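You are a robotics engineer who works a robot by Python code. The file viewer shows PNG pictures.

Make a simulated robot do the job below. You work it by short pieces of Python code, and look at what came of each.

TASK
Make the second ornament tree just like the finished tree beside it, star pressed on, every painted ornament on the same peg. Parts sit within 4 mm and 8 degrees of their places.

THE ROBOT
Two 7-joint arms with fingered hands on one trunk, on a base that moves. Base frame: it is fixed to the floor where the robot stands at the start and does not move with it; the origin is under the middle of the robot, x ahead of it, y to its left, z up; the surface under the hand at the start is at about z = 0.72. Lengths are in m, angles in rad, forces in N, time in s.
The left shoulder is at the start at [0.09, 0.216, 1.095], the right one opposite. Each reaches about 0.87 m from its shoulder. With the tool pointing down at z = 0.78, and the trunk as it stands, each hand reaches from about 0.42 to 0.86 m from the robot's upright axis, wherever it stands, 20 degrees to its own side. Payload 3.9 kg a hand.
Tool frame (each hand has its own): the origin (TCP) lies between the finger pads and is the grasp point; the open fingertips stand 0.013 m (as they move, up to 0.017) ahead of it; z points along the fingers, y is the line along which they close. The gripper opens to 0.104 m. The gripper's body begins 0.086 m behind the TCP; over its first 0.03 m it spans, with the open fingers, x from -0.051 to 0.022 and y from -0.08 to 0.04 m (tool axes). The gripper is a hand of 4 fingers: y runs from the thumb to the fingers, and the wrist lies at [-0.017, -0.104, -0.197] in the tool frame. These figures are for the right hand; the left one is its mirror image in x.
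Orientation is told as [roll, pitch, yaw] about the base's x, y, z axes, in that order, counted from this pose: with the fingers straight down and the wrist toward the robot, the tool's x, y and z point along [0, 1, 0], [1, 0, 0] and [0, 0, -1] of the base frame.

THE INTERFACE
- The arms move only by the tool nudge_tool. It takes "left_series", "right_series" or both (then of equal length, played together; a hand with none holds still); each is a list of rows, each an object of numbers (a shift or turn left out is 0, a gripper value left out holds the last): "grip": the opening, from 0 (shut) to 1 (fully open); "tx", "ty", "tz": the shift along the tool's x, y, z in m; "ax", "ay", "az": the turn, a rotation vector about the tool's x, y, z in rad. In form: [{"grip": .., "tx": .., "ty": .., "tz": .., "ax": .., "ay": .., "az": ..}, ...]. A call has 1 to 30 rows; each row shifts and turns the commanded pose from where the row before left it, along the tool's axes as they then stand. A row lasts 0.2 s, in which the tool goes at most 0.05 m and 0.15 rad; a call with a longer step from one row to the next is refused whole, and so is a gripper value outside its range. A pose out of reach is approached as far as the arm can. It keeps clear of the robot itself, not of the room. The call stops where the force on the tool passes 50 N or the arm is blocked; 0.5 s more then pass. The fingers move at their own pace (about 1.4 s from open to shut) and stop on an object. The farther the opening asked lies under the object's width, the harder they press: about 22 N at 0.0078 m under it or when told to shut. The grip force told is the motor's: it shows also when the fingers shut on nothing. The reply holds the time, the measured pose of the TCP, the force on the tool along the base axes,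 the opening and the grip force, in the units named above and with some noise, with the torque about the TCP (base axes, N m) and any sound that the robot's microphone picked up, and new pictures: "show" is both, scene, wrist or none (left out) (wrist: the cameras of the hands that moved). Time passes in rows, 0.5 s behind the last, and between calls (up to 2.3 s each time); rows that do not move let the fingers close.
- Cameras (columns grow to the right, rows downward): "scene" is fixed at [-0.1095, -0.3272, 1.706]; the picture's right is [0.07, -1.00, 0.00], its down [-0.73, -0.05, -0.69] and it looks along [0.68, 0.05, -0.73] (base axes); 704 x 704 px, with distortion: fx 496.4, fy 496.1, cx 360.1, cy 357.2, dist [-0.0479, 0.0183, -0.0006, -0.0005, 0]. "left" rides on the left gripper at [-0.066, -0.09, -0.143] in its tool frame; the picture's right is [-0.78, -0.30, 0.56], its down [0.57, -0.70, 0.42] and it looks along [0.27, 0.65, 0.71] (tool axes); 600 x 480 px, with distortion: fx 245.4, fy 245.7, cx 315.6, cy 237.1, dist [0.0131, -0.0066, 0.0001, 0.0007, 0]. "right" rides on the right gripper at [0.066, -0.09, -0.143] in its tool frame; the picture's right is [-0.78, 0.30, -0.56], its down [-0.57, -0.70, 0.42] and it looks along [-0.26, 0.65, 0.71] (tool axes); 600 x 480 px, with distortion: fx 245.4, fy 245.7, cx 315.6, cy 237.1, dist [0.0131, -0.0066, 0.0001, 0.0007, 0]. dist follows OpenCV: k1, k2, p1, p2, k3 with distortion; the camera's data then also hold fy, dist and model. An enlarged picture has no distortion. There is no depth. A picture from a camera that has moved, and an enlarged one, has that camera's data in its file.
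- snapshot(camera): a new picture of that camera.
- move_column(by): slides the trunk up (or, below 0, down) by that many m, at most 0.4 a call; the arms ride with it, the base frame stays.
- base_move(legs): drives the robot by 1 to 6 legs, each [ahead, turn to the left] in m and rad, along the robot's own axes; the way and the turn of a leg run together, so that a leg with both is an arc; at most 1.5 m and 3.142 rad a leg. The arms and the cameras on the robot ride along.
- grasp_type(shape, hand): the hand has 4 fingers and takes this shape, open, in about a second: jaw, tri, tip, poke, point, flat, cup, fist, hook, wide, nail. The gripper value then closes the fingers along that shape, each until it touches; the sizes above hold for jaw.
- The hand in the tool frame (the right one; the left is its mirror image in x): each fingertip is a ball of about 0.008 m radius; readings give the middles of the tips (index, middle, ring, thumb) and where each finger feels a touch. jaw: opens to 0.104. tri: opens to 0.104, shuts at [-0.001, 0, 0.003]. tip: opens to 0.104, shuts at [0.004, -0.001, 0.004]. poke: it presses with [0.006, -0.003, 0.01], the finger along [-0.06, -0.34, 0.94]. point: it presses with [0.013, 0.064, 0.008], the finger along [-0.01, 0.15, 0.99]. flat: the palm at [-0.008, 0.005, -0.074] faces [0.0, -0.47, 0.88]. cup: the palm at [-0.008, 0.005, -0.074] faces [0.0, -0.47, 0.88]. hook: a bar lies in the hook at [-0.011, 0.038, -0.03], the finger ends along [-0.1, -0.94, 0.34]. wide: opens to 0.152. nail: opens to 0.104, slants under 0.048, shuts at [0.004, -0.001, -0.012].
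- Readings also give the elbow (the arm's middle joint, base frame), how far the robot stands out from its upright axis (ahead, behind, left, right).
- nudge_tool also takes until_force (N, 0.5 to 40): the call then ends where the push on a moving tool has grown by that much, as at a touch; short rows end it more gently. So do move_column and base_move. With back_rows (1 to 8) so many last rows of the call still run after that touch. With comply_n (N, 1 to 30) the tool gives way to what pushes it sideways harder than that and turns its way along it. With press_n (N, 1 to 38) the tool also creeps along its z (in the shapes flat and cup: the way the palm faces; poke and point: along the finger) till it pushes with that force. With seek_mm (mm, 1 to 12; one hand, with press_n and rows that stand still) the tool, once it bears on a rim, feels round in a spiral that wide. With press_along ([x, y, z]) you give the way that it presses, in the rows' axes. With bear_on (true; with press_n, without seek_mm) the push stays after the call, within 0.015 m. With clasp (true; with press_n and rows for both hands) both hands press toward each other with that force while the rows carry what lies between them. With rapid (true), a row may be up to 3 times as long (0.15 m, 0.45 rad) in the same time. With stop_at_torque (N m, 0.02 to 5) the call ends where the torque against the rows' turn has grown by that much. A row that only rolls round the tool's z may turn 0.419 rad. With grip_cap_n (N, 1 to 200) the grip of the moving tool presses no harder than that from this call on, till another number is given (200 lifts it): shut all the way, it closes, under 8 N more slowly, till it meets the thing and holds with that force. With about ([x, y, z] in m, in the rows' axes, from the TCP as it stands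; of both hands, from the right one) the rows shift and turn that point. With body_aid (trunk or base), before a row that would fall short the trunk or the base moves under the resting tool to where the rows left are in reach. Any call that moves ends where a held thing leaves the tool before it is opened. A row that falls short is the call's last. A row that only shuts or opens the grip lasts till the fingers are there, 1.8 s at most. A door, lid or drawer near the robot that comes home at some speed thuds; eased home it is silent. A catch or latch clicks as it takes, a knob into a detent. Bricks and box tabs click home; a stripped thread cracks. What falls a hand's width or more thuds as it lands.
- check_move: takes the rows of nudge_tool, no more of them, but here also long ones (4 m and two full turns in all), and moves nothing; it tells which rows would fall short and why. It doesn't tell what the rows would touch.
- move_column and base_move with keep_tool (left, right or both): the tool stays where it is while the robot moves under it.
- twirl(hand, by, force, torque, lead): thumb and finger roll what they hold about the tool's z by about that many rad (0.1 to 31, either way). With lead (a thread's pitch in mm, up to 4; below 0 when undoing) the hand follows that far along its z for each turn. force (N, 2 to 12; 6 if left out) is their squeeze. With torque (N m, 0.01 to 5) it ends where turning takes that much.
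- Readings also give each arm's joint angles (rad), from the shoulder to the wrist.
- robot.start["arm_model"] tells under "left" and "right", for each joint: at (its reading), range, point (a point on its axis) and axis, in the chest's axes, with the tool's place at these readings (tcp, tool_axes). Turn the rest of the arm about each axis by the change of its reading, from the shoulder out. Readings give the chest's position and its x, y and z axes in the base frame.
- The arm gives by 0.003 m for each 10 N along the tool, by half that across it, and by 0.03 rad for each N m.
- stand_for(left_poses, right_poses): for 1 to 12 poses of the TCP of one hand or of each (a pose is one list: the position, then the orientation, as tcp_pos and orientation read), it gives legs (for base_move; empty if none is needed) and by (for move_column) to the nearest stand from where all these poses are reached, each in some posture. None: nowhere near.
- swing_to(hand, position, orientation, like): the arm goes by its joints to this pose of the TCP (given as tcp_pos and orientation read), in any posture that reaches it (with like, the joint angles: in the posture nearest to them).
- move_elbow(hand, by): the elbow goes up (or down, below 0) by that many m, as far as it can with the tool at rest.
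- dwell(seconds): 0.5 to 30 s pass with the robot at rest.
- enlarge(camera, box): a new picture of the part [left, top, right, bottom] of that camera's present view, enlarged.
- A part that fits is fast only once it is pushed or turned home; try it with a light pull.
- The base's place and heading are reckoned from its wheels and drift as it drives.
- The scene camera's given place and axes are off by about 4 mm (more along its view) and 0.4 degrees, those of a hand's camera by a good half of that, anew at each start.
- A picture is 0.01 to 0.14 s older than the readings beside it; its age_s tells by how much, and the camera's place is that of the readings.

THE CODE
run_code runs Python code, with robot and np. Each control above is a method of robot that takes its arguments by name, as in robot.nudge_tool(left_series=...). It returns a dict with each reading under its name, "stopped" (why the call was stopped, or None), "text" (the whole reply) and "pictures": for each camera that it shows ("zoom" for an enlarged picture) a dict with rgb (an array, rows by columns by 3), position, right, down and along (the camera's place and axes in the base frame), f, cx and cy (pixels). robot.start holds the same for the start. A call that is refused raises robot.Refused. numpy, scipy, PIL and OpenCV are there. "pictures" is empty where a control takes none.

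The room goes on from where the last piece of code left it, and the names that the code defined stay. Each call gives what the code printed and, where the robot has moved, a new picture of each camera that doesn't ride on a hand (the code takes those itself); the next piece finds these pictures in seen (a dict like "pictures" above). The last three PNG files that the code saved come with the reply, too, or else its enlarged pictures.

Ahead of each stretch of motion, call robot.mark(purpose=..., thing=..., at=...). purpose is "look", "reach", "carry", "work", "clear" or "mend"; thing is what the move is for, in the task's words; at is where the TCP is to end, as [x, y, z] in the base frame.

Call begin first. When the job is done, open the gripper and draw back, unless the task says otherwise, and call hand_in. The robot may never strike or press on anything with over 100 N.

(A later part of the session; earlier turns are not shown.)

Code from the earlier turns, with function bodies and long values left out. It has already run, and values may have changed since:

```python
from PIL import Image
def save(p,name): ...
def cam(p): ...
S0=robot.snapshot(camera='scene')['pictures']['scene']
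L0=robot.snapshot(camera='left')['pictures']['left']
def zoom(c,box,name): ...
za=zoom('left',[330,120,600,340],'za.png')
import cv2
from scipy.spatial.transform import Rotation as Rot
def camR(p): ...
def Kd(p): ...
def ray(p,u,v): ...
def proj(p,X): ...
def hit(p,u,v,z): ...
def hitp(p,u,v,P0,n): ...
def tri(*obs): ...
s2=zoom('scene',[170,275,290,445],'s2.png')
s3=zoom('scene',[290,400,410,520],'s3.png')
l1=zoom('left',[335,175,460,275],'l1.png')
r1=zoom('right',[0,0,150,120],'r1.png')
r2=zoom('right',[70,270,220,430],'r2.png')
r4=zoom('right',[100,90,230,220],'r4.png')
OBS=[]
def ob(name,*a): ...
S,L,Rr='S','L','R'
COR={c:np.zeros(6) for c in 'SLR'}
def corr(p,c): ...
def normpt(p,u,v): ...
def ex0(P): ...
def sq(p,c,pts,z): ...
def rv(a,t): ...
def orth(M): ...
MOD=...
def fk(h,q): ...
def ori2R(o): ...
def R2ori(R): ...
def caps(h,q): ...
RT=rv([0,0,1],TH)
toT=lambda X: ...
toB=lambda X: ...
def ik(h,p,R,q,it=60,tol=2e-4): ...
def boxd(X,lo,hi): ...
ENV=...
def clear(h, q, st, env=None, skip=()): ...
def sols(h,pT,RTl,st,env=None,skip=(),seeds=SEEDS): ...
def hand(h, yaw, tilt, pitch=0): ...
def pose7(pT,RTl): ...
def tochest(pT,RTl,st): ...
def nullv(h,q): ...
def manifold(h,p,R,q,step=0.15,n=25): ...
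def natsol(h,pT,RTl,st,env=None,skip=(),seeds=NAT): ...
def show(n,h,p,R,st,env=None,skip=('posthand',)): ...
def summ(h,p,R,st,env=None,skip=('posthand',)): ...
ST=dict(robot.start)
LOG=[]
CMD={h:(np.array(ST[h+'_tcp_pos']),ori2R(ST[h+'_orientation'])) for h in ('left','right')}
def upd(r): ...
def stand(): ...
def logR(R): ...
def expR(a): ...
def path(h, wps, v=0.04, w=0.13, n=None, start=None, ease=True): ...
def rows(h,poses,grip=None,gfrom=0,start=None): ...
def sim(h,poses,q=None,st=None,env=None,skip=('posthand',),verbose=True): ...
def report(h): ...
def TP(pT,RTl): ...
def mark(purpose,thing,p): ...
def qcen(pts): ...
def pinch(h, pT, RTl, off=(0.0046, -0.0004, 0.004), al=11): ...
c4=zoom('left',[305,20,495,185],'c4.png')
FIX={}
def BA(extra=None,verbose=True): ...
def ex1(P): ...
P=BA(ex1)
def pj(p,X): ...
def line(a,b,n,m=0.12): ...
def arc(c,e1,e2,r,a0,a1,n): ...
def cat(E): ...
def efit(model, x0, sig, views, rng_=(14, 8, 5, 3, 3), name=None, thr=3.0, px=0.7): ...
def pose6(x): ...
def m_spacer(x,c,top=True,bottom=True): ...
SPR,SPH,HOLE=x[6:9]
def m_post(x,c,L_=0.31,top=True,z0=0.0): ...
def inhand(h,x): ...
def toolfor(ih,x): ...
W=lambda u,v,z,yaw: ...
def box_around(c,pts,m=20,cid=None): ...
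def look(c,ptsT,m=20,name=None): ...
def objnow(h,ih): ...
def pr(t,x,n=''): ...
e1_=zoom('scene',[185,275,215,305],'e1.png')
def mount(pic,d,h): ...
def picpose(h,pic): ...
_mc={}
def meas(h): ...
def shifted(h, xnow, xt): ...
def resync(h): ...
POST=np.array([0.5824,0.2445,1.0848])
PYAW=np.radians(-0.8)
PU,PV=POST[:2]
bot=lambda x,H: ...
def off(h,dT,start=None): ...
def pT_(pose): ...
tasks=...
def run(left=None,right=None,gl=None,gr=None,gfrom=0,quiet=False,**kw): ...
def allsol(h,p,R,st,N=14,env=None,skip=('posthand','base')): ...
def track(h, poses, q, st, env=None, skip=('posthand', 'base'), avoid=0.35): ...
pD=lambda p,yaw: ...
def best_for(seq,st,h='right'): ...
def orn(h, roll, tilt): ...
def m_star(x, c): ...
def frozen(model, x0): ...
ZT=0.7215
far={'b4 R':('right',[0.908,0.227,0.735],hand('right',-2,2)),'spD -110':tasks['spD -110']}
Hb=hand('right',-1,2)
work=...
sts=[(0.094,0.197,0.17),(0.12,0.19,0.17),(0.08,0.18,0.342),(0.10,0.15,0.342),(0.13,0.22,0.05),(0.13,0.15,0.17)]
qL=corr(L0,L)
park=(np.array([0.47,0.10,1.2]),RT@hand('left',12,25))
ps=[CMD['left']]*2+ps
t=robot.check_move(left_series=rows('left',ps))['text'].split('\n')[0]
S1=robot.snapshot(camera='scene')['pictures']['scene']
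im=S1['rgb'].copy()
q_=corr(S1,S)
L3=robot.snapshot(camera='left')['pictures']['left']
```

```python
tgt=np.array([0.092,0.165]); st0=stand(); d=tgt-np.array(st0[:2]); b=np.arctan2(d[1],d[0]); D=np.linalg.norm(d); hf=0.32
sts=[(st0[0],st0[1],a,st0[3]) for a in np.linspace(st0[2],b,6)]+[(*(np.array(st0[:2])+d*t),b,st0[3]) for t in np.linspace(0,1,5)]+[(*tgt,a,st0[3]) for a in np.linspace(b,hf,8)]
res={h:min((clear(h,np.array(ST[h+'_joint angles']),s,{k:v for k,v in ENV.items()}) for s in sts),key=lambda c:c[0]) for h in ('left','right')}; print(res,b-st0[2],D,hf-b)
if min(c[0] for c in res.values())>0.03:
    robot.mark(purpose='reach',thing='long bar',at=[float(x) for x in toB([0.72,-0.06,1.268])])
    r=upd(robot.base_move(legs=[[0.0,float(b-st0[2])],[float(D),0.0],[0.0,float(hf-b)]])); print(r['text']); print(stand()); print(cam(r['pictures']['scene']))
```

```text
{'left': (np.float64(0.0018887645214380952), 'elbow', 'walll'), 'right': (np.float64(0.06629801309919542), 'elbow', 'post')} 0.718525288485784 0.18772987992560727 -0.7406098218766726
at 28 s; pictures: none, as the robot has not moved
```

```python
q=np.array(ST['left_joint angles']); p,R,_,_=fk('left',q); print(ST['left_elbow'])
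for qq in manifold('left',p,R,q,0.12,8):
    print(np.round(qq,2),fk('left',qq)[2][3]+[0,0,1.074],min((clear('left',qq,s) for s in sts),key=lambda c:c[0]),clear('left',qq,sts[-1]))
for pk,Rk in (([0.50,0.05,1.16],hand('left',12,35)),([0.48,0.04,1.12],hand('left',25,45)),([0.50,0.06,1.18],hand('left',25,40))):
    pp=path('left',[(np.array(pk),RT@Rk)]); qq=sim('left',pp)[-1]; print(min((clear('left',qq,s) for s in sts),key=lambda c:c[0]),clear('left',qq,sts[-1]))
```

```text
[0.297, 0.4258, 1.1018]
[ 1.58  1.53 -0.7   2.17  1.89 -1.33  1.21] [0.2058 0.4639 1.1952] (np.float64(0.0071389135598560124), 'elbow', 'walll') (np.float64(0.011736986125904285), 'elbow', 'walll')
[ 1.51  1.49 -0.62  2.17  1.86 -1.36  1.22] [0.214  0.4632 1.1863] (np.float64(0.0055760916946666), 'elbow', 'walll') (np.float64(0.011054669082946438), 'elbow', 'walll')
[ 1.45  1.45 -0.54  2.16  1.83 -1.4   1.23] [0.2233 0.4618 1.1765] (np.float64(0.003772449464465581), 'elbow', 'walll') (np.float64(0.009511550893519675), 'upper', 'walll')
[ 1.39  1.41 -0.47  2.16  1.8  -1.45  1.24] [0.2336 0.4594 1.1656] (np.float64(0.0022171989669441047), 'elbow', 'walll') (np.float64(0.008497096598620683), 'upper', 'walll')
[ 1.34  1.35 -0.4   2.16  1.76 -1.5   1.25] [0.2449 0.4557 1.1538] (np.float64(0.0014854154576512887), 'elbow', 'walll') (np.float64(0.008438697582511083), 'upper', 'walll')
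[ 1.3   1.29 -0.34  2.16  1.72 -1.55  1.26] [0.257  0.4505 1.1412] (np.float64(0.0018767583501690319), 'elbow', 'walll') (np.float64(0.009650163707963504), 'upper', 'walll')
[ 1.26  1.23 -0.28  2.16  1.68 -1.62  1.26] [0.2695 0.4435 1.1281] (np.float64(0.0025339649289593466), 'elbow', 'walll') (np.float64(0.010889932143649354), 'elbow', 'walll')
[ 1.23  1.16 -0.23  2.16  1.64 -1.68  1.27] [0.2821 0.4348 1.1148] (np.float64(0.0014178492427761522), 'elbow', 'walll') (np.float64(0.012954303401351223), 'elbow', 'walll')
[ 1.21  1.08 -0.19  2.15  1.59 -1.74  1.27] [0.2946 0.4242 1.1017] (np.float64(0.0018887645214380952), 'elbow', 'walll') (np.float64(0.01675996265580875), 'elbow', 'walll')
[ 1.19  1.01 -0.15  2.15  1.54 -1.81  1.27] [0.3066 0.4119 1.0891] (np.float64(0.0035676895055396993), 'elbow', 'walll') (np.float64(0.02236645138792697), 'elbow', 'walll')
[ 1.18  0.93 -0.11  2.15  1.49 -1.88  1.27] [0.3179 0.3981 1.0771] (np.float64(0.005687009362696886), 'elbow', 'walll') (np.float64(0.02977629261147812), 'elbow', 'walll')
[ 1.18  0.85 -0.08  2.15  1.44 -1.95  1.26] [0.3284 0.3827 1.066 ] (np.float64(0.009523693474962673), 'elbow', 'walll') (np.float64(0.03892894966081666), 'elbow', 'walll')
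  sim left 4 rows; worst (np.float64(0.169), 'wrist', 'self', 0) end q [ 1.09  0.98 -0.27  2.19  1.44 -1.54  1.36] elbow z 1.06
(np.float64(0.0033945779861820832), 'elbow', 'walll') (np.float64(0.02292379309607389), 'elbow', 'walll')
  sim left 5 rows; worst (np.float64(0.148), 'wrist', 'self', 4) end q [ 0.87  1.03 -0.27  2.45  1.19 -1.43  1.73] elbow z 1.02
(np.float64(0.0004009425335263425), 'elbow', 'walll') (np.float64(0.011637461832964484), 'elbow', 'walll')
  sim left 5 rows; worst (np.float64(0.165), 'wrist', 'self', 0) end q [ 1.1   1.04 -0.26  2.26  1.35 -1.56  1.62] elbow z 1.07
(np.float64(0.0012714647383045771), 'elbow', 'walll') (np.float64(0.01736848939634799), 'elbow', 'walll')
at 28 s; pictures: none, as the robot has not moved
```

```python
def track(h,poses,q,st,env=None,skip=('posthand','base'),avoid=0.3,verbose=False):
    m=MOD[h]['lim']; q=np.array(q,float); worst=(9,); mg=9; qs=[]; good=True
    for i,(p,R) in enumerate(poses):
        pc,Rc=tochest(toT(p),RT.T@R,st); q,ok=ik(h,pc,Rc,q,it=40,tol=7e-4)
        for k in range(3):
            gq=np.maximum(0,m[:,0]+avoid-q)-np.maximum(0,q-(m[:,1]-avoid))
            if not gq.any() or not ok: break
            v=nullv(h,q); q2,o2=ik(h,pc,Rc,np.clip(q+v*np.clip(v@gq,-0.08,0.08),m[:,0]+0.03,m[:,1]-0.03),it=6,tol=7e-4)
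            if o2: q=q2
        c=clear(h,q,st,env,skip); qs.append(q); mg=min(mg,(q-m[:,0]).min(),(m[:,1]-q).min()); good&=ok
        if verbose and (i%verbose==0 or not ok): print('   ',i,toT(p).round(3),'' if ok else 'FAIL',np.round(q,2),round(c[0],3),c[1:])
        if c[0]<worst[0]: worst=(round(float(c[0]),3),c[1],c[2],i)
    return worst,round(float(mg),2),qs,good
Hb=hand('right',-2,2); g=TP([0.908,0.227,0.735],Hb)
seq_b4=[g]+path('right',[TP([0.905,0.235,0.80],Hb),TP([0.85,0.26,1.0],Hb),TP([0.76,0.24,1.11],Hb),TP([0.66,0.20,1.115],Hb),TP([PU,PV-0.057,1.105],Hb),TP([PU,PV-0.057,0.84],Hb)],start=g,v=0.05,ease=False)
g=pD([0.8566,0.0112,0.756],-112)
seq_D=[g]+path('right',[pD([0.855,0.03,0.82],-110),pD([0.84,0.17,0.95],-70),pD([0.76,0.24,1.10],-35),pD([0.66,0.245,1.135],-20),pD([PU,PV,1.13],-15),pD([PU,PV,0.88],-15)],start=g,v=0.05,w=0.2,ease=False)
st=(0.155,0.055,0.342,1.09)
for seq,s0 in ((seq_b4,[0.76,0.11,-0.19,0.88,-0.08,-1.02,0.79]),(seq_D,[0.58,0.09,-0.09,1.02,-0.62,-1.75,2.8])):
    pc,Rc=tochest(*pT_(seq[0]),st); q,ok=ik('right',pc,Rc,s0); ms=manifold('right',pc,Rc,q,0.2,10)
    cl=[clear('right',qq,st,skip=('base',))[0] for qq in ms]; print([(round(qq[2],2),round(c,3)) for qq,c in zip(ms,cl)])
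    q=ms[int(np.argmax(cl))]; t=track('right',seq,q,st,verbose=1); print(t[0],t[1],t[3])
```

```text
[(np.float64(-1.66), np.float64(-0.037)), (np.float64(-1.52), np.float64(-0.035)), (np.float64(-1.38), np.float64(-0.031)), (np.float64(-1.24), np.float64(-0.027)), (np.float64(-1.1), np.float64(-0.022)), (np.float64(-0.97), np.float64(-0.015)), (np.float64(-0.83), np.float64(-0.007)), (np.float64(-0.7), np.float64(0.002)), (np.float64(-0.56), np.float64(0.011)), (np.float64(-0.42), np.float64(0.02)), (np.float64(-0.28), np.float64(0.029)), (np.float64(-0.14), np.float64(0.038)), (np.float64(-0.0), np.float64(0.046)), (np.float64(0.14), np.float64(0.054)), (np.float64(0.29), np.float64(0.052)), (np.float64(0.44), np.float64(0.047)), (np.float64(0.58), np.float64(0.042)), (np.float64(0.73), np.float64(0.038)), (np.float64(0.88), np.float64(0.035)), (np.float64(1.03), np.float64(0.032)), (np.float64(1.18), np.float64(0.03))]
    0 [0.908 0.227 0.735]  [ 1.   -0.17  0.11  0.58 -0.5  -1.03  0.85] 0.052 ('fore', 'board')
    1 [0.906 0.233 0.783]  [ 1.01 -0.17  0.09  0.71 -0.46 -1.16  0.8 ] 0.055 ('fore', 'post')
    2 [0.902 0.239 0.831]  [ 1.05 -0.17  0.06  0.8  -0.41 -1.28  0.78] 0.05 ('fore', 'post')
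    3 [0.892 0.247 0.879]  [ 1.09 -0.16  0.02  0.88 -0.37 -1.39  0.76] 0.044 ('fore', 'post')
    4 [0.879 0.254 0.925]  [ 1.13 -0.15 -0.01  0.94 -0.34 -1.51  0.76] 0.037 ('fore', 'post')
    5 [0.862 0.259 0.971]  [ 1.18 -0.14 -0.03  1.01 -0.3  -1.62  0.76] 0.029 ('fore', 'post')
    6 [0.843 0.26  1.015]  [ 1.23 -0.14 -0.05  1.07 -0.28 -1.74  0.75] 0.022 ('fore', 'post')
    7 [0.819 0.255 1.058]  [ 1.28 -0.15 -0.03  1.14 -0.29 -1.85  0.73] 0.026 ('fore', 'post')
    8 [0.789 0.248 1.095]  [ 1.31 -0.18 -0.01  1.23 -0.33 -1.96  0.69] 0.034 ('fore', 'post')
    9 [0.746 0.235 1.111] FAIL [ 1.31 -0.37  0.16  1.36 -0.63 -1.98  0.53] 0.029 ('fore', 'post')
    10 [0.702 0.215 1.114] FAIL [ 1.11 -0.37 -0.04  1.63 -0.64 -1.98  0.51] 0.039 ('fore', 'post')
    11 [0.656 0.199 1.115] FAIL [ 0.91 -0.37 -0.24  1.87 -0.69 -1.98  0.5 ] 0.067 ('fore', 'post')
    12 [0.608 0.191 1.112] FAIL [ 0.72 -0.37 -0.46  2.07 -0.77 -1.98  0.53] 0.043 ('elbow', 'self')
    13 [0.582 0.188 1.084] FAIL [ 0.54 -0.37 -0.61  2.17 -0.83 -1.98  0.56] 0.007 ('elbow', 'self')
    14 [0.582 0.188 1.035] FAIL [ 0.42 -0.37 -0.66  2.17 -0.83 -1.98  0.59] -0.018 ('elbow', 'self')
    15 [0.582 0.188 0.986] FAIL [ 0.32 -0.37 -0.69  2.14 -0.83 -1.98  0.62] -0.039 ('elbow', 'self')
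    16 [0.582 0.188 0.937] FAIL [ 0.25 -0.37 -0.69  2.1  -0.81 -1.98  0.66] -0.055 ('elbow', 'self')
    17 [0.582 0.188 0.889]  [ 0.2  -0.3  -0.72  2.07 -0.74 -1.97  0.74] -0.065 ('elbow', 'self')
    18 [0.582 0.188 0.84 ]  [ 0.1  -0.21 -0.76  2.05 -0.7  -1.86  0.84] -0.078 ('elbow', 'self')
(-0.078, 'elbow', 'self', 18) 0.03 False
[(np.float64(0.51), np.float64(0.033)), (np.float64(0.37), np.float64(0.033)), (np.float64(0.24), np.float64(0.033)), (np.float64(0.11), np.float64(0.033)), (np.float64(-0.02), np.float64(0.027)), (np.float64(-0.14), np.float64(0.02)), (np.float64(-0.25), np.float64(0.013))]
    0 [0.851 0.014 0.756]  [ 0.74 -0.19  0.14  0.88 -0.96 -1.8   2.84] 0.033 ('palm', 'board')
    1 [0.85  0.026 0.803]  [ 0.77 -0.22  0.15  0.97 -1.   -1.86  2.74] 0.031 ('palm', 'board')
    2 [0.848 0.049 0.845]  [ 0.77 -0.24  0.1   1.1  -1.02 -1.88  2.57] 0.028 ('palm', 'board')
    3 [0.845 0.086 0.878]  [ 0.76 -0.25  0.01  1.19 -0.98 -1.87  2.43] 0.028 ('palm', 'board')
    4 [0.841 0.125 0.907]  [ 0.79 -0.25 -0.08  1.24 -0.92 -1.87  2.32] 0.017 ('fore', 'post')
    5 [0.836 0.16  0.939]  [ 0.82 -0.23 -0.15  1.3  -0.83 -1.86  2.19] -0.0 ('fore', 'post')
    6 [0.827 0.186 0.98 ]  [ 0.86 -0.22 -0.18  1.39 -0.75 -1.87  2.04] -0.012 ('fore', 'post')
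    7 [0.811 0.206 1.021]  [ 0.92 -0.22 -0.19  1.46 -0.69 -1.9   1.9 ] -0.024 ('fore', 'post')
    8 [0.79  0.224 1.061]  [ 0.98 -0.23 -0.19  1.53 -0.62 -1.94  1.77] -0.002 ('fore', 'post')
    9 [0.76  0.235 1.097]  [ 1.02 -0.27 -0.16  1.63 -0.58 -1.98  1.6 ] 0.024 ('fore', 'post')
    10 [0.718 0.238 1.121] FAIL [ 1.   -0.37 -0.15  1.76 -0.63 -1.98  1.43] 0.052 ('fore', 'post')
    11 [0.671 0.239 1.134] FAIL [ 0.9  -0.37 -0.27  1.93 -0.59 -1.98  1.38] 0.075 ('elbow', 'self')
    12 [0.622 0.239 1.134] FAIL [ 0.77 -0.37 -0.44  2.09 -0.6  -1.98  1.39] 0.052 ('elbow', 'self')
    13 [0.58  0.239 1.124] FAIL [ 0.63 -0.37 -0.61  2.21 -0.63 -1.98  1.4 ] 0.024 ('elbow', 'self')
    14 [0.58  0.239 1.075] FAIL [ 0.51 -0.37 -0.67  2.21 -0.66 -1.98  1.41] -0.002 ('elbow', 'self')
    15 [0.58  0.239 1.026] FAIL [ 0.4  -0.37 -0.72  2.2  -0.67 -1.98  1.42] -0.025 ('elbow', 'self')
    16 [0.58  0.239 0.978]  [ 0.31 -0.27 -0.78  2.21 -0.62 -1.94  1.52] -0.039 ('elbow', 'self')
    17 [0.58  0.239 0.929]  [ 0.18 -0.16 -0.84  2.22 -0.6  -1.81  1.59] -0.065 ('elbow', 'self')
    18 [0.58  0.239 0.88 ]  [ 0.07 -0.07 -0.88  2.19 -0.6  -1.67  1.67] -0.038 ('elbow', 'self')
(-0.065, 'elbow', 'self', 17) 0.03 False
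at 28 s; pictures: none, as the robot has not moved
```

```python
def drive_states(legs,st0):
    out=[]; u,v,a,z=st0
    for D,dth in legs:
        for k in range(8):
            u+=D/8*np.cos(a+dth/16); v+=D/8*np.sin(a+dth/16); a+=dth/8; out.append((u,v,a,z))
    return out
legs=[[0.087,0.34],[0.087,-0.34]]
sts=drive_states(legs,stand()); print(sts[-1])
res={h:min((clear(h,np.array(ST[h+'_joint angles']),s) for s in sts),key=lambda c:c[0]) for h in ('left','right')}; print(res)
if min(c[0] for c in res.values())>0.03:
    robot.mark(purpose='reach',thing='long bar',at=[float(x) for x in meas('right')[0]+toB([sts[-1][0],sts[-1][1],0])])
    r=upd(robot.base_move(legs=legs)); print(r['text']); print(stand()); print(cam(r['pictures']['scene']))
```

```text
(np.float64(0.15128596045610843), np.float64(0.0860323957858394), np.float64(0.3420845333908886), np.float64(1.0743))
{'left': (np.float64(0.09261311756244534), 'elbow', 'walll'), 'right': (np.float64(0.12224928101496157), 'elbow', 'board')}
clock: 30.6
left_tcp_pos: [0.6446, 0.124, 1.1984]
left_orientation: [-0.437, -0.002, -0.143]
left_wrist_force: [0.5, 0.1, 0.6]
left_torque: [0.01, -0.03, -0.02]
left_width: 0.059
left_finger_force: 0.0
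left_shape: tip
left_fingertips: [[-0.0104, 0.035, 0.0039], [0.0113, -0.0029, -0.0457], [0.03, -0.0071, -0.0545], [0.0001, -0.0363, 0.0035]]
left_joint angles: [1.208, 1.084, -0.187, 2.154, 1.59, -1.744, 1.271]
left_elbow: [0.4695, 0.4496, 1.1019]
right_tcp_pos: [0.6381, -0.3706, 1.2682]
right_orientation: [-0.001, 0.003, -0.01]
right_wrist_force: [0.5, -0.6, -0.3]
right_torque: [-0.03, 0.03, -0.01]
right_width: 0.1039
right_finger_force: 0.1
right_shape: jaw
right_fingertips: [[0.0124, 0.059, 0.0022], [-0.0111, 0.0599, 0.0041], [-0.034, 0.061, 0.0001], [-0.0002, -0.0598, 0.0006]]
right_joint angles: [1.246, 1.506, -0.129, 1.709, 1.559, -2.009, 0.499]
right_elbow: [0.3652, -0.4493, 1.1601]
trunk travel left (down, up): [-0.527, 0.413]
robot x, y, heading: [0.1692, 0.0253, -0.015]
stands out: [0.548, 0.24, 0.502, 0.55]
chest position: [0.1735, 0.0271, 1.0746]
chest axes: [[1.0, -0.0099, -0.0009], [0.0099, 1.0, 0.0005], [0.0009, -0.0005, 1.0]]
(np.float64(0.15435623051836406), np.float64(0.08373060432220499), np.float64(0.33218485680487014), np.float64(1.0746))
{'position': [-0.1095, -0.3272, 1.706], 'right': [0.0669, -0.9978, 0.0], 'down': [-0.7266, -0.0488, -0.6853], 'along': [0.6838, 0.0459, -0.7283], 'f': 496.4, 'cx': 360.1, 'cy': 357.2, 'fy': 496.1, 'dist': [-0.0479, 0.0183, -0.0006, -0.0005, 0.0], 'model': 'radial', 'age_s': 0.1}
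at 31 s; pictures: scene
```

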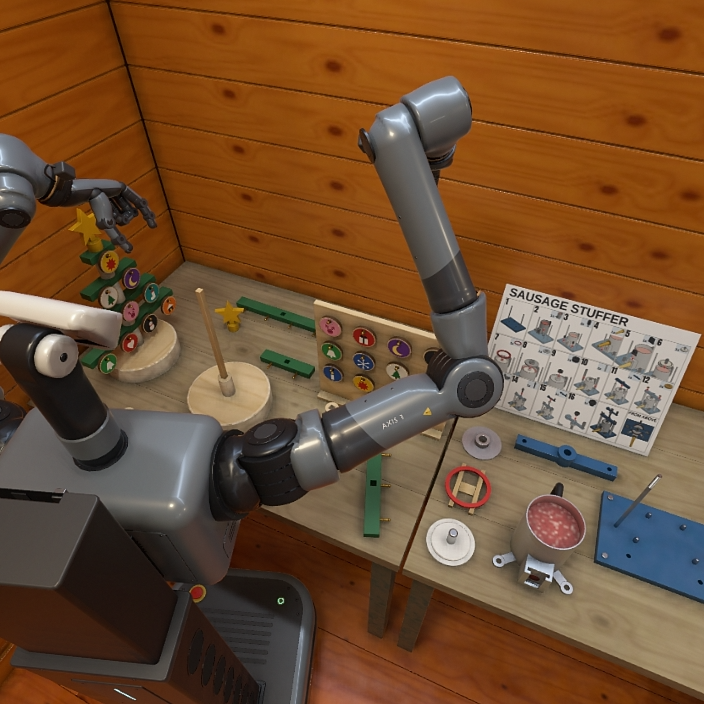

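```python
EP=1; DR={0:np.zeros(6),1:np.zeros(6)}; C0=np.array([0.6,0,0.9])
def dr(ep,p,R):
    D=expR(DR[ep][:3]); return C0+D@(np.array(p)-C0)+DR[ep][3:],D@R
def corr(p,c=None):
    c=c or p['cid']; k=COR[c]; R0_=camR(p); R=R0_@expR(k[:3]); q=dict(p); pos=np.array(p['position'])+R0_@k[3:]
    if c!='S': pos,R=dr(p.get('ep',0),pos,R)
    q['position']=pos; q['right'],q['down'],q['along']=R.T; return q
CID={'scene':'S','left':'L','right':'R'}
def snap(c,name=None):
    p=robot.snapshot(camera=c)['pictures'][c]; p['ep']=EP; p['cid']=CID[c]
    if name: save(p,name)
    return p
def zoom(c,box,name=None):
    z=robot.enlarge(camera=c,box=[int(round(v)) for v in box])['pictures']['zoom']; z['ep']=EP; z['cid']=CID[c]
    if name: save(z,name)
    return z
def look(c,ptsT,m=20,name=None):
    p=corr(snap(c)); u=proj(p,toB(np.array(ptsT,float))); H,W_=p['rgb'].shape[:2]; lo=np.maximum(u.min(0)-m,0); hi=np.minimum(u.max(0)+m,[W_,H])
    return zoom(c,[*lo,*hi],name)
def meas(h):
    k=(h,len(LOG))
    if k not in _mc: _mc[k]=picpose(h,snap(h))
    return dr(EP,*_mc[k])
def stand():
    p,R=dr(EP,ST['chest position'],np.array(ST['chest axes']).T); c=toT(p); ax=toT(R[:,0]); return (c[0],c[1],np.arctan2(ax[1],ax[0]),c[2])
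L4=snap('left','L4.png'); R4=snap('right','R4.png')
BW,BH=0.0312,0.018; BL={4:0.305,3:0.227,2:0.149,1:0.071}; PITCH=0.078; PEGL=0.0195; BALL=0.0033
def m_bar(n):
    def f(x,c):
        p,R=pose6(x); e1,e2,e3=R.T; Lh,W,H,pl,pt,br=(x[6:12] if len(x)>6 else (BL[n],BW,BH,PEGL,PITCH,BALL)); Lh=Lh/2; W=W/2; a=HOLE/2; E=[]
        cs=[p+W*sx*e1+Lh*sy*e2 for sx,sy in((1,1),(-1,1),(-1,-1),(1,-1))]; ns=[e2,-e1,-e2,e1]; vis=[(c-(cs[i]+cs[(i+1)%4])/2)@ns[i]/np.linalg.norm(c-p)>0.08 for i in range(4)]
        for i in range(4):
            k=8 if i%2==0 else 12*n+4; E.append(line(cs[i],cs[(i+1)%4],k,0.12 if i%2==0 else 0.02))
            if vis[i]: E.append(line(cs[i]-H*e3,cs[(i+1)%4]-H*e3,k,0.12 if i%2==0 else 0.02))
            if vis[i]!=vis[i-1]: E.append(line(cs[i],cs[i]-H*e3,4,0.2))
        hs=[p+a*(sx*e1+sy*e2) for sx,sy in((1,1),(-1,1),(-1,-1),(1,-1))]; E+=[line(hs[i],hs[(i+1)%4],7,0.15) for i in range(4)]
        return cat(E)
    return f
BAR={4:[*toT(P['b4h']),0,0,np.radians(-1.7)],3:[*toT(P['b3h']),0,0,np.radians(110.8)],2:[*toT(P['b2h']),0,0,np.radians(-2.9)],1:[*toT(P['b1h']),0,0,np.radians(227.3)]}
for n,vs in ((4,[corr(l1,L),corr(r4,Rr),corr(s2,S),corr(c4,L)]),(2,[corr(za,L),corr(r4,Rr),corr(s2,S)]),(3,[corr(r2,Rr),corr(s3,S)]),(1,[corr(r2,Rr),corr(s3,S)])):
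    x,sd,k=efit(m_bar(n),BAR[n]+[BL[n],BW,BH,PEGL,PITCH,BALL],[.002]*3+[1e-5,1e-5,.03,.004,.002,.002,1e-5,1e-5,1e-5],vs,rng_=(6,4,3,3)); pr(n,x,k); BAR[n]=list(x[:6])
```

```text
4 [0.9121 0.2861 0.7386] [-0.   -0.   -1.37] [0.3063 0.0319 0.0172 0.0195 0.078  0.0033] (715, 737)
2 [0.7518 0.1829 0.739 ] [-0.   -0.   -1.33] [0.1495 0.0321 0.0173 0.0195 0.078  0.0033] (397, 404)
3 [ 0.5142 -0.1626  0.7384] [  0.    -0.   110.77] [0.2273 0.0309 0.018  0.0195 0.078  0.0033] (210, 222)
1 [ 0.5185 -0.0344  0.7389] [  0.    -0.   227.94] [0.0716 0.0316 0.0175 0.0195 0.078  0.0033] (202, 208)
at 31 s; pictures: L4.png, R4.png
```

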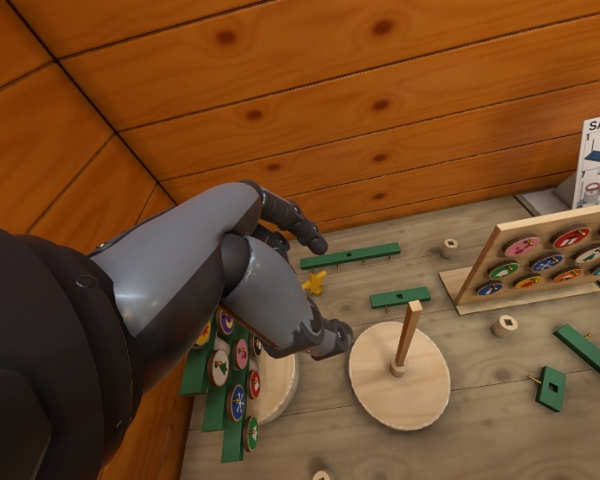

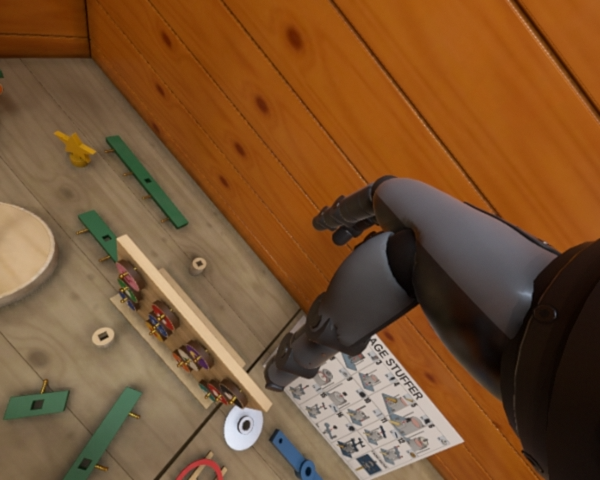

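```python
BW,BH=0.0318,0.0175; BL={4:0.3063,3:0.2278,2:0.1495,1:0.0716}
SP={k:[*toT(P[n]),0,0,np.radians(a)] for k,n,a in (('A','spA',13.1),('C','spC',-10.5),('D','spD',-7.6))}
def auto(c,name,model,x0,ext,pic=None,rng_=(24,16,10,6,4,3),m=14,out=None,sig=(.004,.004,1e-5,1e-5,1e-5,.02)):
    p,R=pose6(x0); pts=[toT(p+R@np.array(e)) for e in ext]
    z=pic or look(c,pts,m); x,sd,k=efit(model,x0,sig,[corr(z)],rng_=rng_,name=out)
    uv=pj(corr(z),[pose6(x)[0]])[0]; print(c,name,'shift mm',np.round((x[:3]-np.array(x0[:3]))*1000,1),'yaw %.1f'%np.degrees(x[5]),k)
    if k[0]>0.6*k[1] and name: OBS.append((name,z['cid'],z,uv[0],uv[1]))
    return x,z
bext=lambda n:[(sx*0.02,sy*min(BL[n]/2,0.16),sz) for sx in(1,-1) for sy in(1,-1) for sz in(0,-BH)]
sext=[(sx*0.016,sy*0.016,sz) for sx in(1,-1) for sy in(1,-1) for sz in(0,-SPH)]
n0=len(OBS)
for c in ('left','right'):
    for n in ((4,2,1) if c=='left' else (4,1,3)): auto(c,'b%dh'%n,m_bar(n),BAR[n],bext(n),out='f_%s_%d.png'%(c,n))
    for k in 'CD': auto(c,'sp'+k,m_spacer,SP[k],sext,m=30,out='f_%s_%s.png'%(c,k))
auto('left','post',lambda x,c:m_post(x,c,0.2),[*POST,0,0,PYAW],[(0.01,0.01,0),(-0.01,-0.01,-0.1)],m=30,out='f_post.png',rng_=(30,20,10,6,4,3));
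```

```text
left b4h shift mm [ 1.  -4.6 -0. ] yaw -1.6 (205, 207)
left b2h shift mm [ 0.3 -4.1  0. ] yaw -1.6 (120, 128)
left b1h shift mm [-0.9 -3.3 -0. ] yaw 227.5 (89, 108)
left spC shift mm [-0.2 -2.4  0. ] yaw -11.0 (139, 143)
left spD shift mm [ 0.7 -3.7  0. ] yaw -7.7 (139, 141)
right b4h shift mm [ 1. -3. -0.] yaw -1.5 (216, 216)
right b1h shift mm [-0.3 -2.5 -0. ] yaw 227.9 (50, 84)
right b3h shift mm [-1.4 -3.  -0. ] yaw 110.6 (74, 87)
right spC shift mm [ 0.5 -2.1 -0. ] yaw -10.9 (116, 134)
right spD shift mm [ 1.3 -2.9 -0. ] yaw -7.6 (135, 143)
left post shift mm [ 1.4 -2.4 -0. ] yaw -11.0 (107, 118)
at 31 s; pictures: f_right_C.png, f_right_D.png, f_post.png
```

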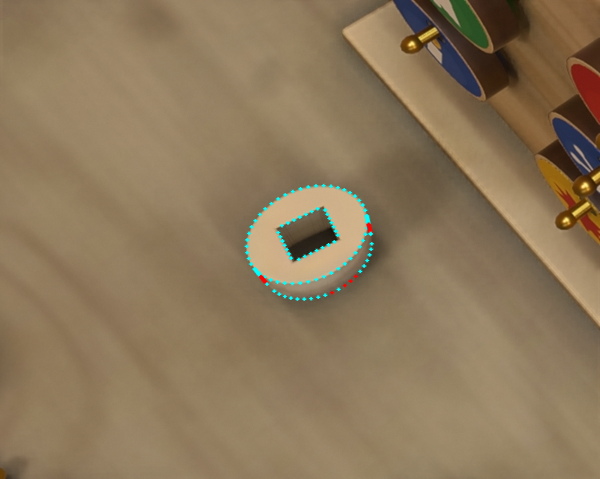

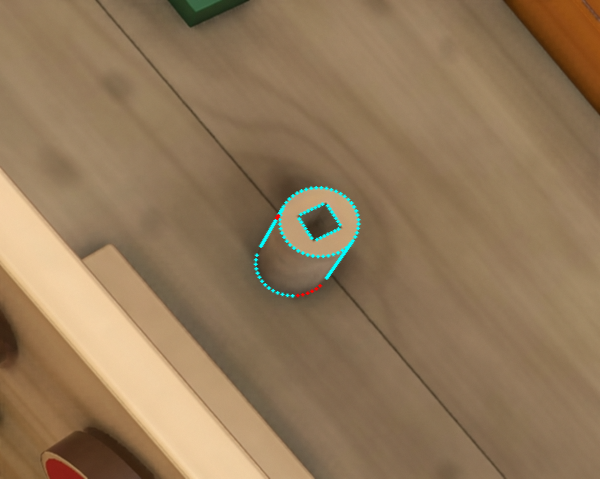

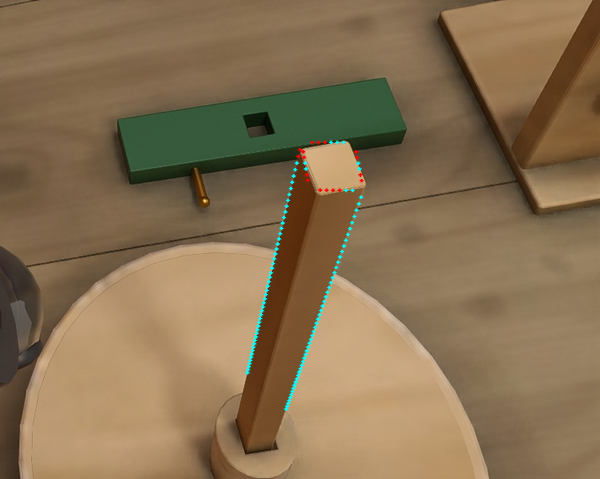

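```python
zP=OBS[-1][2]; OBS[-1]=('post','L',zP,*qcen([(299,149),(349,141),(366,187),(316,195)]))
def BA(extra=None,verbose=True):
    names_=[o[0] for o in OBS]; pn=sorted(n for n in set(names_) if names_.count(n)>1 or n in FIX); O_=[o for o in OBS if o[0] in pn]; idx={n:i for i,n in enumerate(pn)}
    X0=np.array([P[n] if n in P else FIX[n][0] if n in FIX else tri(*[(corr(o[2],o[1]),o[3],o[4]) for o in O_ if o[0]==n])[0] for n in pn])
    key=lambda o:(o[1],)+tuple(np.round(o[2]['position'],4))
    vs=sorted(set(key(o) for o in O_)); vi={k:i for i,k in enumerate(vs)}; nv=len(vs); ne=len(DR)
    I=np.array([idx[o[0]] for o in O_]); C_=np.array(['SLR'.index(o[1]) for o in O_]); V=np.array([vi[key(o)] for o in O_]); E_=np.array([0 if o[1]=='S' else o[2].get('ep',0) for o in O_])
    RR=np.array([camR(o[2]) for o in O_]); O=np.array([o[2]['position'] for o in O_]); N=np.array([normpt(*o[2:5]) for o in O_]); F=np.array([min(o[2]['f'],2000 if o[1]=='S' else 1000) for o in O_])
    sig=np.array([[.005]*3+[.003,.003,.007],[.003]*3+[.0018,.0018,.004],[.003]*3+[.0018,.0018,.004]])
    sv=np.array([([1e-5]*6 if k[0]=='S' else [0.0005]*3+[0.0003]*3) for k in vs]); se=np.array([[1e-6]*6]+[[2e-4,2e-4,0.02,0.02,0.02,1e-4]]*(ne-1))
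    a=18+6*nv; b=a+6*ne
    def res(x):
        C=x[:18].reshape(3,6); D=x[18:a].reshape(nv,6); G=x[a:b].reshape(ne,6); X=x[b:].reshape(-1,3); T=C[C_]+D[V]
        Xr=Rot.from_rotvec(-G[E_,:3]).apply(X[I]-C0-G[E_,3:])+C0
        Y=np.einsum('nji,nj->ni',RR,Xr-O)-T[:,3:]; Y=Rot.from_rotvec(-T[:,:3]).apply(Y)
        out=[((Y[:,:2]/Y[:,2:]-N)*F[:,None]).ravel(),(C/sig).ravel(),(D/sv).ravel(),(G/se).ravel()]
        for n in FIX:
            if n in idx: out.append((X[idx[n]]-FIX[n][0])/FIX[n][1])
        if extra: out.append(np.array(extra({n:X[idx[n]] for n in pn})))
        return np.concatenate(out)
    x=np.r_[np.concatenate([COR[c] for c in 'SLR']),np.zeros(6*nv),np.concatenate([DR[e] for e in range(ne)]),X0.ravel()]; no=2*len(O_)
    for it in range(8):
        f=res(x); J=np.array([(res(x+1e-6*e)-f)/1e-6 for e in np.eye(len(x))]).T
        w=np.ones(len(f)); w[:no]=1/np.sqrt(np.maximum(1,np.abs(f[:no])/1.2)); dx=np.linalg.lstsq(J*w[:,None],-f*w,rcond=None)[0]; x+=dx
        if np.abs(dx).max()<2e-5: break
    for i,c in enumerate('SLR'): COR[c]=x[6*i:6*i+6].copy()
    raw={h:(C0+expR(DR[EP][:3]).T@(CMD[h][0]-C0-DR[EP][3:]),expR(DR[EP][:3]).T@CMD[h][1]) for h in CMD}
    for e in range(1,ne): DR[e]=x[a+6*e:a+6*e+6].copy()
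    for h in CMD: CMD[h]=dr(EP,*raw[h])
    rr=res(x)[:no].reshape(-1,2)
    if verbose:
        print('rms %.2f'%np.sqrt((rr**2).mean()),COR,'drift',DR[EP])
        print(' big',[(o[0],o[1],e.round(1).tolist()) for o,e in zip(O_,rr) if np.linalg.norm(e)>2.5])
    return {**P,**{n:x[b:].reshape(-1,3)[idx[n]] for n in pn}}
# the commanded poses ride with the base
Ach=np.array(ST['chest axes']).T; yawb=np.arctan2(Ach[1,0],Ach[0,0])
for h in CMD: CMD[h]=(meas(h)[0],rv([0,0,1],yawb)@CMD[h][1])
P=BA(ex1)
for n in ['post','spA','spC','spD','b4h','b3h','b2h','b1h','star_top','p_pig','p_sock']: print(n,toT(P[n]))
report('left'); report('right'); print(stand())
e2_=zoom('scene',[185,275,215,305],'e2.png')
print('post shift in scene px',cv2.phaseCorrelate(*[cv2.cvtColor(z['rgb'],cv2.COLOR_RGB2GRAY)[280:480,240:440].astype(np.float32) for z in (e1_,e2_)]))
```

```text
rms 0.54 {'S': array([ 0.0012,  0.0028, -0.005 ,  0.0015,  0.0013,  0.0067]), 'L': array([ 0.0013, -0.0033,  0.002 , -0.0011, -0.0015, -0.006 ]), 'R': array([-0.0042, -0.0025, -0.0018,  0.0001, -0.0017, -0.0027])} drift [ 0.      0.      0.0035  0.0001  0.0022 -0.    ]
 big [('t_b4nl', 'S', [-3.3, 0.0]), ('t_b3nl', 'S', [-3.1, 0.0])]
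post [0.5825 0.2443 1.0849]
spA [0.4294 0.4222 0.7778]
spC [ 0.6359 -0.0066  0.7779]
spD [0.8588 0.0119 0.7776]
b4h [0.9115 0.2854 0.7394]
b3h [ 0.5135 -0.1633  0.7396]
b2h [0.7511 0.1819 0.7396]
b1h [ 0.5179 -0.0353  0.7394]
star_top [0.8177 0.3963 0.8213]
p_pig [0.6841 0.0167 0.9973]
p_sock [ 0.6843 -0.2172  0.8476]
left T [0.5636 0.3352 1.1989] err mm [0. 0. 0.] rot deg [ 0.08 -0.12 -0.13] F [0.4 0.3 0.6] w 0.059 gf 0.0 q [ 1.21  1.08 -0.19  2.15  1.59 -1.74  1.27] chest z 1.0746
right T [ 0.725  -0.1319  1.2682] err mm [0. 0. 0.] rot deg [ 0.09 -0.04 -0.04] F [ 0.7 -0.4 -0.3] w 0.1039 gf 0.1 q [ 1.25  1.51 -0.13  1.71  1.56 -2.01  0.5 ] chest z 1.0746
(np.float64(0.15417297059252377), np.float64(0.08439519845407312), np.float64(0.3356577242103776), np.float64(1.0745962920897638))
post shift in scene px ((-0.04657951049192377, 0.09017738332107683), 1.005297759628296)
at 31 s; pictures: e2.png
```

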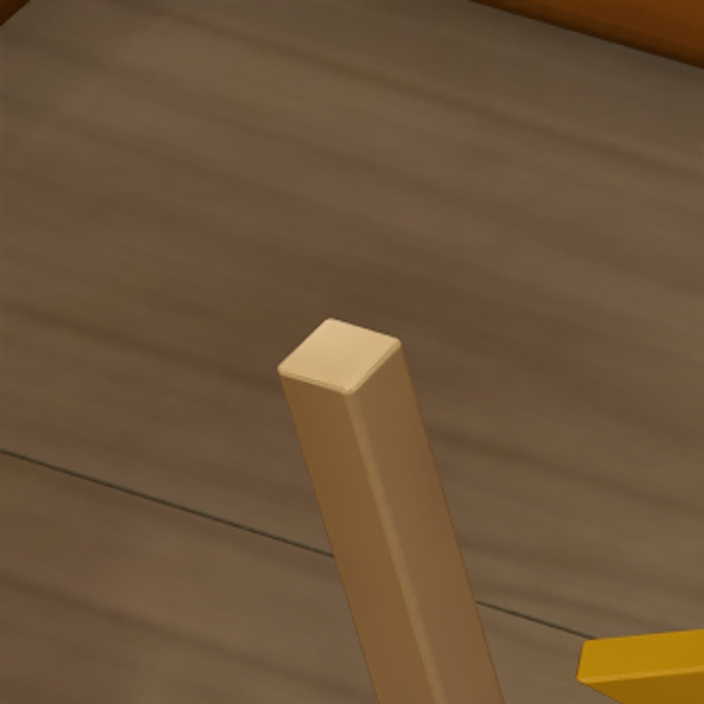

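```python
POST=toT(P['post']); PU,PV=POST[:2]
ENV['sp1']=([PU-.016,PV-.016,0.7],[PU+.016,PV+.016,0.828]); ENV['board']=([0.681,-0.26,0.7],[0.718,0.061,1.023])
def barpt(n,x,d): 
    p,R=pose6(x); return toT(p+R@np.array([0,d,0]))
BAR[4][:3]=toT(P['b4h']); Hb=hand('right',np.degrees(BAR[4][5]),4)
g4=barpt(4,BAR[4],-0.059); g4[2]=0.7362; print(g4)
st=stand(); pre4=g4+[-0.002,0,0.05]
pc,Rc=tochest(pre4,Hb,st); q,ok=ik('right',pc,Rc,[1.0,-0.1,0,0.7,-0.4,-1.1,0.85])
for qq in manifold('right',pc,Rc,q,0.25,5): print(np.round(qq,2),clear('right',qq,st))
q0=np.array(ST['right_joint angles'])
for z in (0.85,0.95,1.02):
    pc,Rc=tochest(g4+[-0.01,0,z-g4[2]],Hb,st); q,ok=ik('right',pc,Rc,[1.0,-0.05,-0.15,0.8,-0.25,-1.3,0.85])
    cl=[clear('right',q0+(q-q0)*t,st) for t in np.linspace(0,1,25)]; tp=np.array([fk('right',q0+(q-q0)*t)[0] for t in np.linspace(0,1,7)])@rv([0,0,1],st[2]).T+[st[0],st[1],st[3]]
    print(z,np.round(q,2),min(cl,key=lambda c:c[0]),tp.round(2).tolist())
ps=path('right',[TP([0.84,0.10,1.15],Hb),TP([0.90,0.22,1.0],Hb),TP(pre4,Hb)]); t=track('right',ps,q0,st,verbose=2)
```

```text
[0.9101 0.2264 0.7362]
[ 1.04 -0.34  0.58  0.87 -0.77 -1.11  0.53] (np.float64(0.0253680353461219), 'fore', 'post')
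[ 0.99 -0.28  0.4   0.89 -0.64 -1.16  0.58] (np.float64(0.03665333137113063), 'fore', 'post')
[ 0.94 -0.21  0.22  0.91 -0.5  -1.2   0.63] (np.float64(0.04683465753441623), 'fore', 'post')
[ 0.91 -0.12  0.05  0.93 -0.36 -1.24  0.7 ] (np.float64(0.05477247184856803), 'fore', 'board')
[ 0.9  -0.04 -0.11  0.96 -0.22 -1.27  0.77] (np.float64(0.03985677370595556), 'fore', 'board')
[ 0.89  0.06 -0.27  0.99 -0.08 -1.29  0.85] (np.float64(0.02433113904854755), 'fore', 'board')
[ 0.9   0.16 -0.43  1.02  0.07 -1.29  0.94] (np.float64(0.00888995396555367), 'fore', 'board')
[ 0.93  0.25 -0.58  1.05  0.21 -1.29  1.03] (np.float64(-0.0054897682497312555), 'fore', 'board')
[ 0.97  0.35 -0.74  1.09  0.34 -1.27  1.12] (np.float64(-0.017274257208501564), 'fore', 'board')
0.85 [ 0.94 -0.04 -0.08  1.07 -0.21 -1.42  0.73] (np.float64(-0.043529026730013874), 'fore', 'board') [[0.73, -0.13, 1.27], [0.81, -0.09, 1.23], [0.88, -0.05, 1.17], [0.93, 0.01, 1.09], [0.95, 0.07, 1.01], [0.94, 0.15, 0.92], [0.9, 0.23, 0.85]]
0.95 [ 1.12 -0.01 -0.03  1.08 -0.18 -1.59  0.68] (np.float64(-0.021945908590050824), 'fore0', 'board') [[0.73, -0.13, 1.27], [0.8, -0.09, 1.25], [0.87, -0.05, 1.2], [0.91, 0.01, 1.15], [0.93, 0.07, 1.08], [0.93, 0.15, 1.01], [0.9, 0.23, 0.95]]
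1.02 [ 1.28  0.02  0.    1.02 -0.14 -1.67  0.66] (np.float64(0.010407139352994012), 'fore0', 'board') [[0.73, -0.13, 1.27], [0.8, -0.1, 1.26], [0.86, -0.05, 1.23], [0.9, 0.0, 1.18], [0.93, 0.07, 1.13], [0.93, 0.15, 1.07], [0.9, 0.23, 1.02]]
    0 [ 0.733 -0.115  1.264]  [ 1.35  1.6  -0.34  1.73  1.64 -1.88  0.55] 0.17 ('elbow', 'board')
    2 [ 0.765 -0.05   1.241]  [ 1.52  1.51 -0.63  1.76  1.56 -1.79  0.74] 0.157 ('elbow', 'board')
    4 [0.796 0.012 1.21 ]  [ 1.59  1.37 -0.8   1.74  1.44 -1.73  0.92] 0.136 ('elbow', 'board')
    6 [0.825 0.071 1.172]  [ 1.59  1.21 -0.91  1.68  1.31 -1.7   1.09] 0.112 ('elbow', 'board')
    8 [0.853 0.127 1.129]  [ 1.59  1.05 -1.    1.57  1.2  -1.64  1.19] 0.089 ('elbow', 'board')
    10 [0.878 0.179 1.079]  [ 1.58  0.88 -1.08  1.43  1.12 -1.55  1.22] 0.069 ('elbow', 'board')
    12 [0.898 0.217 1.017]  [ 1.53  0.75 -1.16  1.31  1.05 -1.44  1.25] 0.049 ('elbow', 'board')
    14 [0.904 0.223 0.942]  [ 1.43  0.72 -1.21  1.31  0.97 -1.34  1.32] 0.024 ('fore0', 'board')
    16 [0.907 0.226 0.866]  [ 1.34  0.68 -1.27  1.28  0.88 -1.23  1.38] -0.022 ('fore', 'board')
    18 [0.908 0.226 0.8  ]  [ 1.26  0.62 -1.33  1.21  0.81 -1.12  1.42] -0.04 ('fore', 'board')
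at 31 s; pictures: none, as the robot has not moved
```

```python
def swingclear(h,q0,q1,st,N=25,env=None,skip=()): return min((clear(h,q0+(q1-q0)*t,st,env,skip) for t in np.linspace(0,1,N)),key=lambda c:c[0])
cands=[]
for wp in ([0.89,0.24,1.06],[0.89,0.27,1.08],[0.88,0.24,1.1],[0.90,0.24,1.09],[0.87,0.26,1.12]):
  for pit in (0,-12):
    Hw=hand('right',-1.4,4,pit); pc,Rc=tochest(wp,Hw,st); q,ok=ik('right',pc,Rc,[1.28,0.02,0.,1.02,-0.14,-1.67,0.66])
    if not ok: continue
    ps=path('right',[TP(g4+[-0.004,0,0.2],hand('right',-1.4,4,pit/2)),TP(pre4,Hb),TP(g4,Hb)],start=TP(wp,Hw))
    for qq in manifold('right',pc,Rc,q,0.2,2):
        c=swingclear('right',q0,qq,st); t=track('right',ps,qq,st); cands.append((round(min(c[0],t[0][0]),3),wp,pit,np.round(qq,2),round(c[0],3),c[1:],t[0],t[1],t[3],np.round(t[2][-1],2)))
for c in sorted(cands,key=lambda c:-c[0])[:8]: print(*c)
print(hand('right',0,0,-12)[:,2])
```

```text
0.044 [0.87, 0.26, 1.12] 0 [ 1.57 -0.03  0.14  0.83 -0.23 -1.75  0.65] 0.044 ('upper', 'board') (0.044, 'fore0', 'post', 1) 0.26 True [ 0.88 -0.1  -0.    0.83 -0.34 -1.12  0.77]
0.042 [0.9, 0.24, 1.09] 0 [ 1.54 -0.05  0.27  0.77 -0.35 -1.65  0.58] 0.042 ('upper', 'board') (0.044, 'fore0', 'post', 1) 0.27 True [ 0.88 -0.11  0.01  0.82 -0.35 -1.12  0.76]
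0.041 [0.89, 0.27, 1.08] 0 [ 1.53 -0.04  0.12  0.75 -0.22 -1.65  0.68] 0.041 ('upper', 'board') (0.041, 'fore0', 'post', 0) 0.29 True [ 0.88 -0.1  -0.    0.83 -0.34 -1.12  0.77]
0.04 [0.9, 0.24, 1.09] 0 [ 1.51  0.    0.14  0.8  -0.22 -1.67  0.62] 0.04 ('upper', 'board') (0.044, 'fore0', 'board', 3) 0.29 True [ 0.88 -0.1  -0.    0.83 -0.34 -1.12  0.77]
0.039 [0.88, 0.24, 1.1] 0 [ 1.51 -0.08  0.27  0.88 -0.37 -1.73  0.57] 0.039 ('upper', 'board') (0.04, 'fore0', 'post', 0) 0.27 True [ 0.88 -0.11  0.01  0.82 -0.35 -1.12  0.76]
0.038 [0.88, 0.24, 1.1] 0 [ 1.48 -0.02  0.14  0.91 -0.24 -1.75  0.61] 0.038 ('upper', 'board') (0.044, 'fore0', 'board', 3) 0.27 True [ 0.88 -0.1  -0.    0.83 -0.34 -1.12  0.77]
0.034 [0.89, 0.24, 1.06] 0 [ 1.43 -0.1   0.25  0.91 -0.38 -1.67  0.57] 0.034 ('upper', 'board') (0.039, 'fore0', 'post', 0) 0.27 True [ 0.88 -0.11  0.    0.82 -0.35 -1.12  0.76]
0.034 [0.87, 0.26, 1.12] 0 [ 1.59 -0.09  0.26  0.8  -0.36 -1.73  0.61] 0.044 ('fore0', 'post') (0.034, 'fore0', 'post', 1) 0.27 True [ 0.88 -0.11  0.    0.82 -0.34 -1.12  0.76]
[ 0.2079  0.     -0.9781]
at 31 s; pictures: none, as the robot has not moved
```

```python
def undr(p,R):
    D=expR(DR[EP][:3]); return C0+D.T@(np.array(p)-C0-DR[EP][3:]),D.T@R
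def swing(h,pose,like):
    p,R=undr(*pose); r=upd(robot.swing_to(hand=h,position=[float(x) for x in p],orientation=[float(x) for x in R2ori(R)],like=[float(x) for x in like])); CMD[h]=pose; report(h)
    if r['stopped']: print('STOPPED',r['stopped']); resync(h)
    print([l for l in r['text'].split('\n') if not any(l.startswith(k) for k in ('clock','left_','right_','trunk travel','robot x','stands out','chest '))]); return r
wp=[0.888,0.245,1.10]; pc,Rc=tochest(wp,Hb,st); q1,ok=ik('right',pc,Rc,[1.55,-0.04,0.2,0.8,-0.29,-1.7,0.62]); c=swingclear('right',q0,q1,st); print(q1,ok,c)
if ok and c[0]>0.035:
    mark('reach','long bar',toB(wp)); r=swing('right',TP(wp,Hb),q1)
    ps=path('right',[TP(g4+[-0.004,0,0.2],Hb),TP(pre4,Hb)]); t=track('right',ps,ST['right_joint angles'],stand(),verbose=1)
    R5=snap('right','R5.png')
```

```text
[ 1.5316 -0.0388  0.2045  0.8217 -0.2892 -1.7024  0.6047] True (np.float64(0.04100650637801508), 'upper', 'board')
right T [0.8874 0.2449 1.0994] err mm [-0.6 -0.1 -0.6] rot deg [ 0.11  0.06 -0.07] F [-0.   0.4  0. ] w 0.1039 gf 0.0 q [ 1.57 -0.02  0.21  0.78 -0.27 -1.7   0.61] chest z 1.0633
[]
    0 [0.891 0.242 1.082]  [ 1.52 -0.03  0.2   0.82 -0.28 -1.69  0.6 ] 0.048 ('fore0', 'post')
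    1 [0.896 0.236 1.046]  [ 1.42 -0.06  0.2   0.89 -0.31 -1.66  0.59] 0.048 ('fore0', 'post')
    2 [0.901 0.231 1.01 ]  [ 1.33 -0.08  0.19  0.94 -0.32 -1.62  0.58] 0.051 ('fore0', 'post')
    3 [0.904 0.228 0.974]  [ 1.25 -0.09  0.18  0.98 -0.34 -1.58  0.58] 0.05 ('fore0', 'board')
    4 [0.906 0.226 0.937]  [ 1.17 -0.11  0.16  1.   -0.35 -1.53  0.59] 0.05 ('fore0', 'board')
    5 [0.907 0.226 0.9  ]  [ 1.1  -0.12  0.13  1.01 -0.35 -1.47  0.61] 0.051 ('fore0', 'board')
    6 [0.908 0.226 0.863]  [ 1.04 -0.12  0.1   1.   -0.35 -1.41  0.63] 0.052 ('fore0', 'board')
    7 [0.908 0.226 0.827]  [ 0.98 -0.12  0.07  0.98 -0.34 -1.34  0.66] 0.052 ('fore0', 'board')
    8 [0.908 0.226 0.799]  [ 0.95 -0.12  0.05  0.95 -0.34 -1.29  0.69] 0.053 ('fore0', 'board')
    9 [0.908 0.226 0.786]  [ 0.93 -0.11  0.04  0.94 -0.34 -1.26  0.7 ] 0.053 ('fore', 'board')
at 34 s; pictures: scene, R5.png
```

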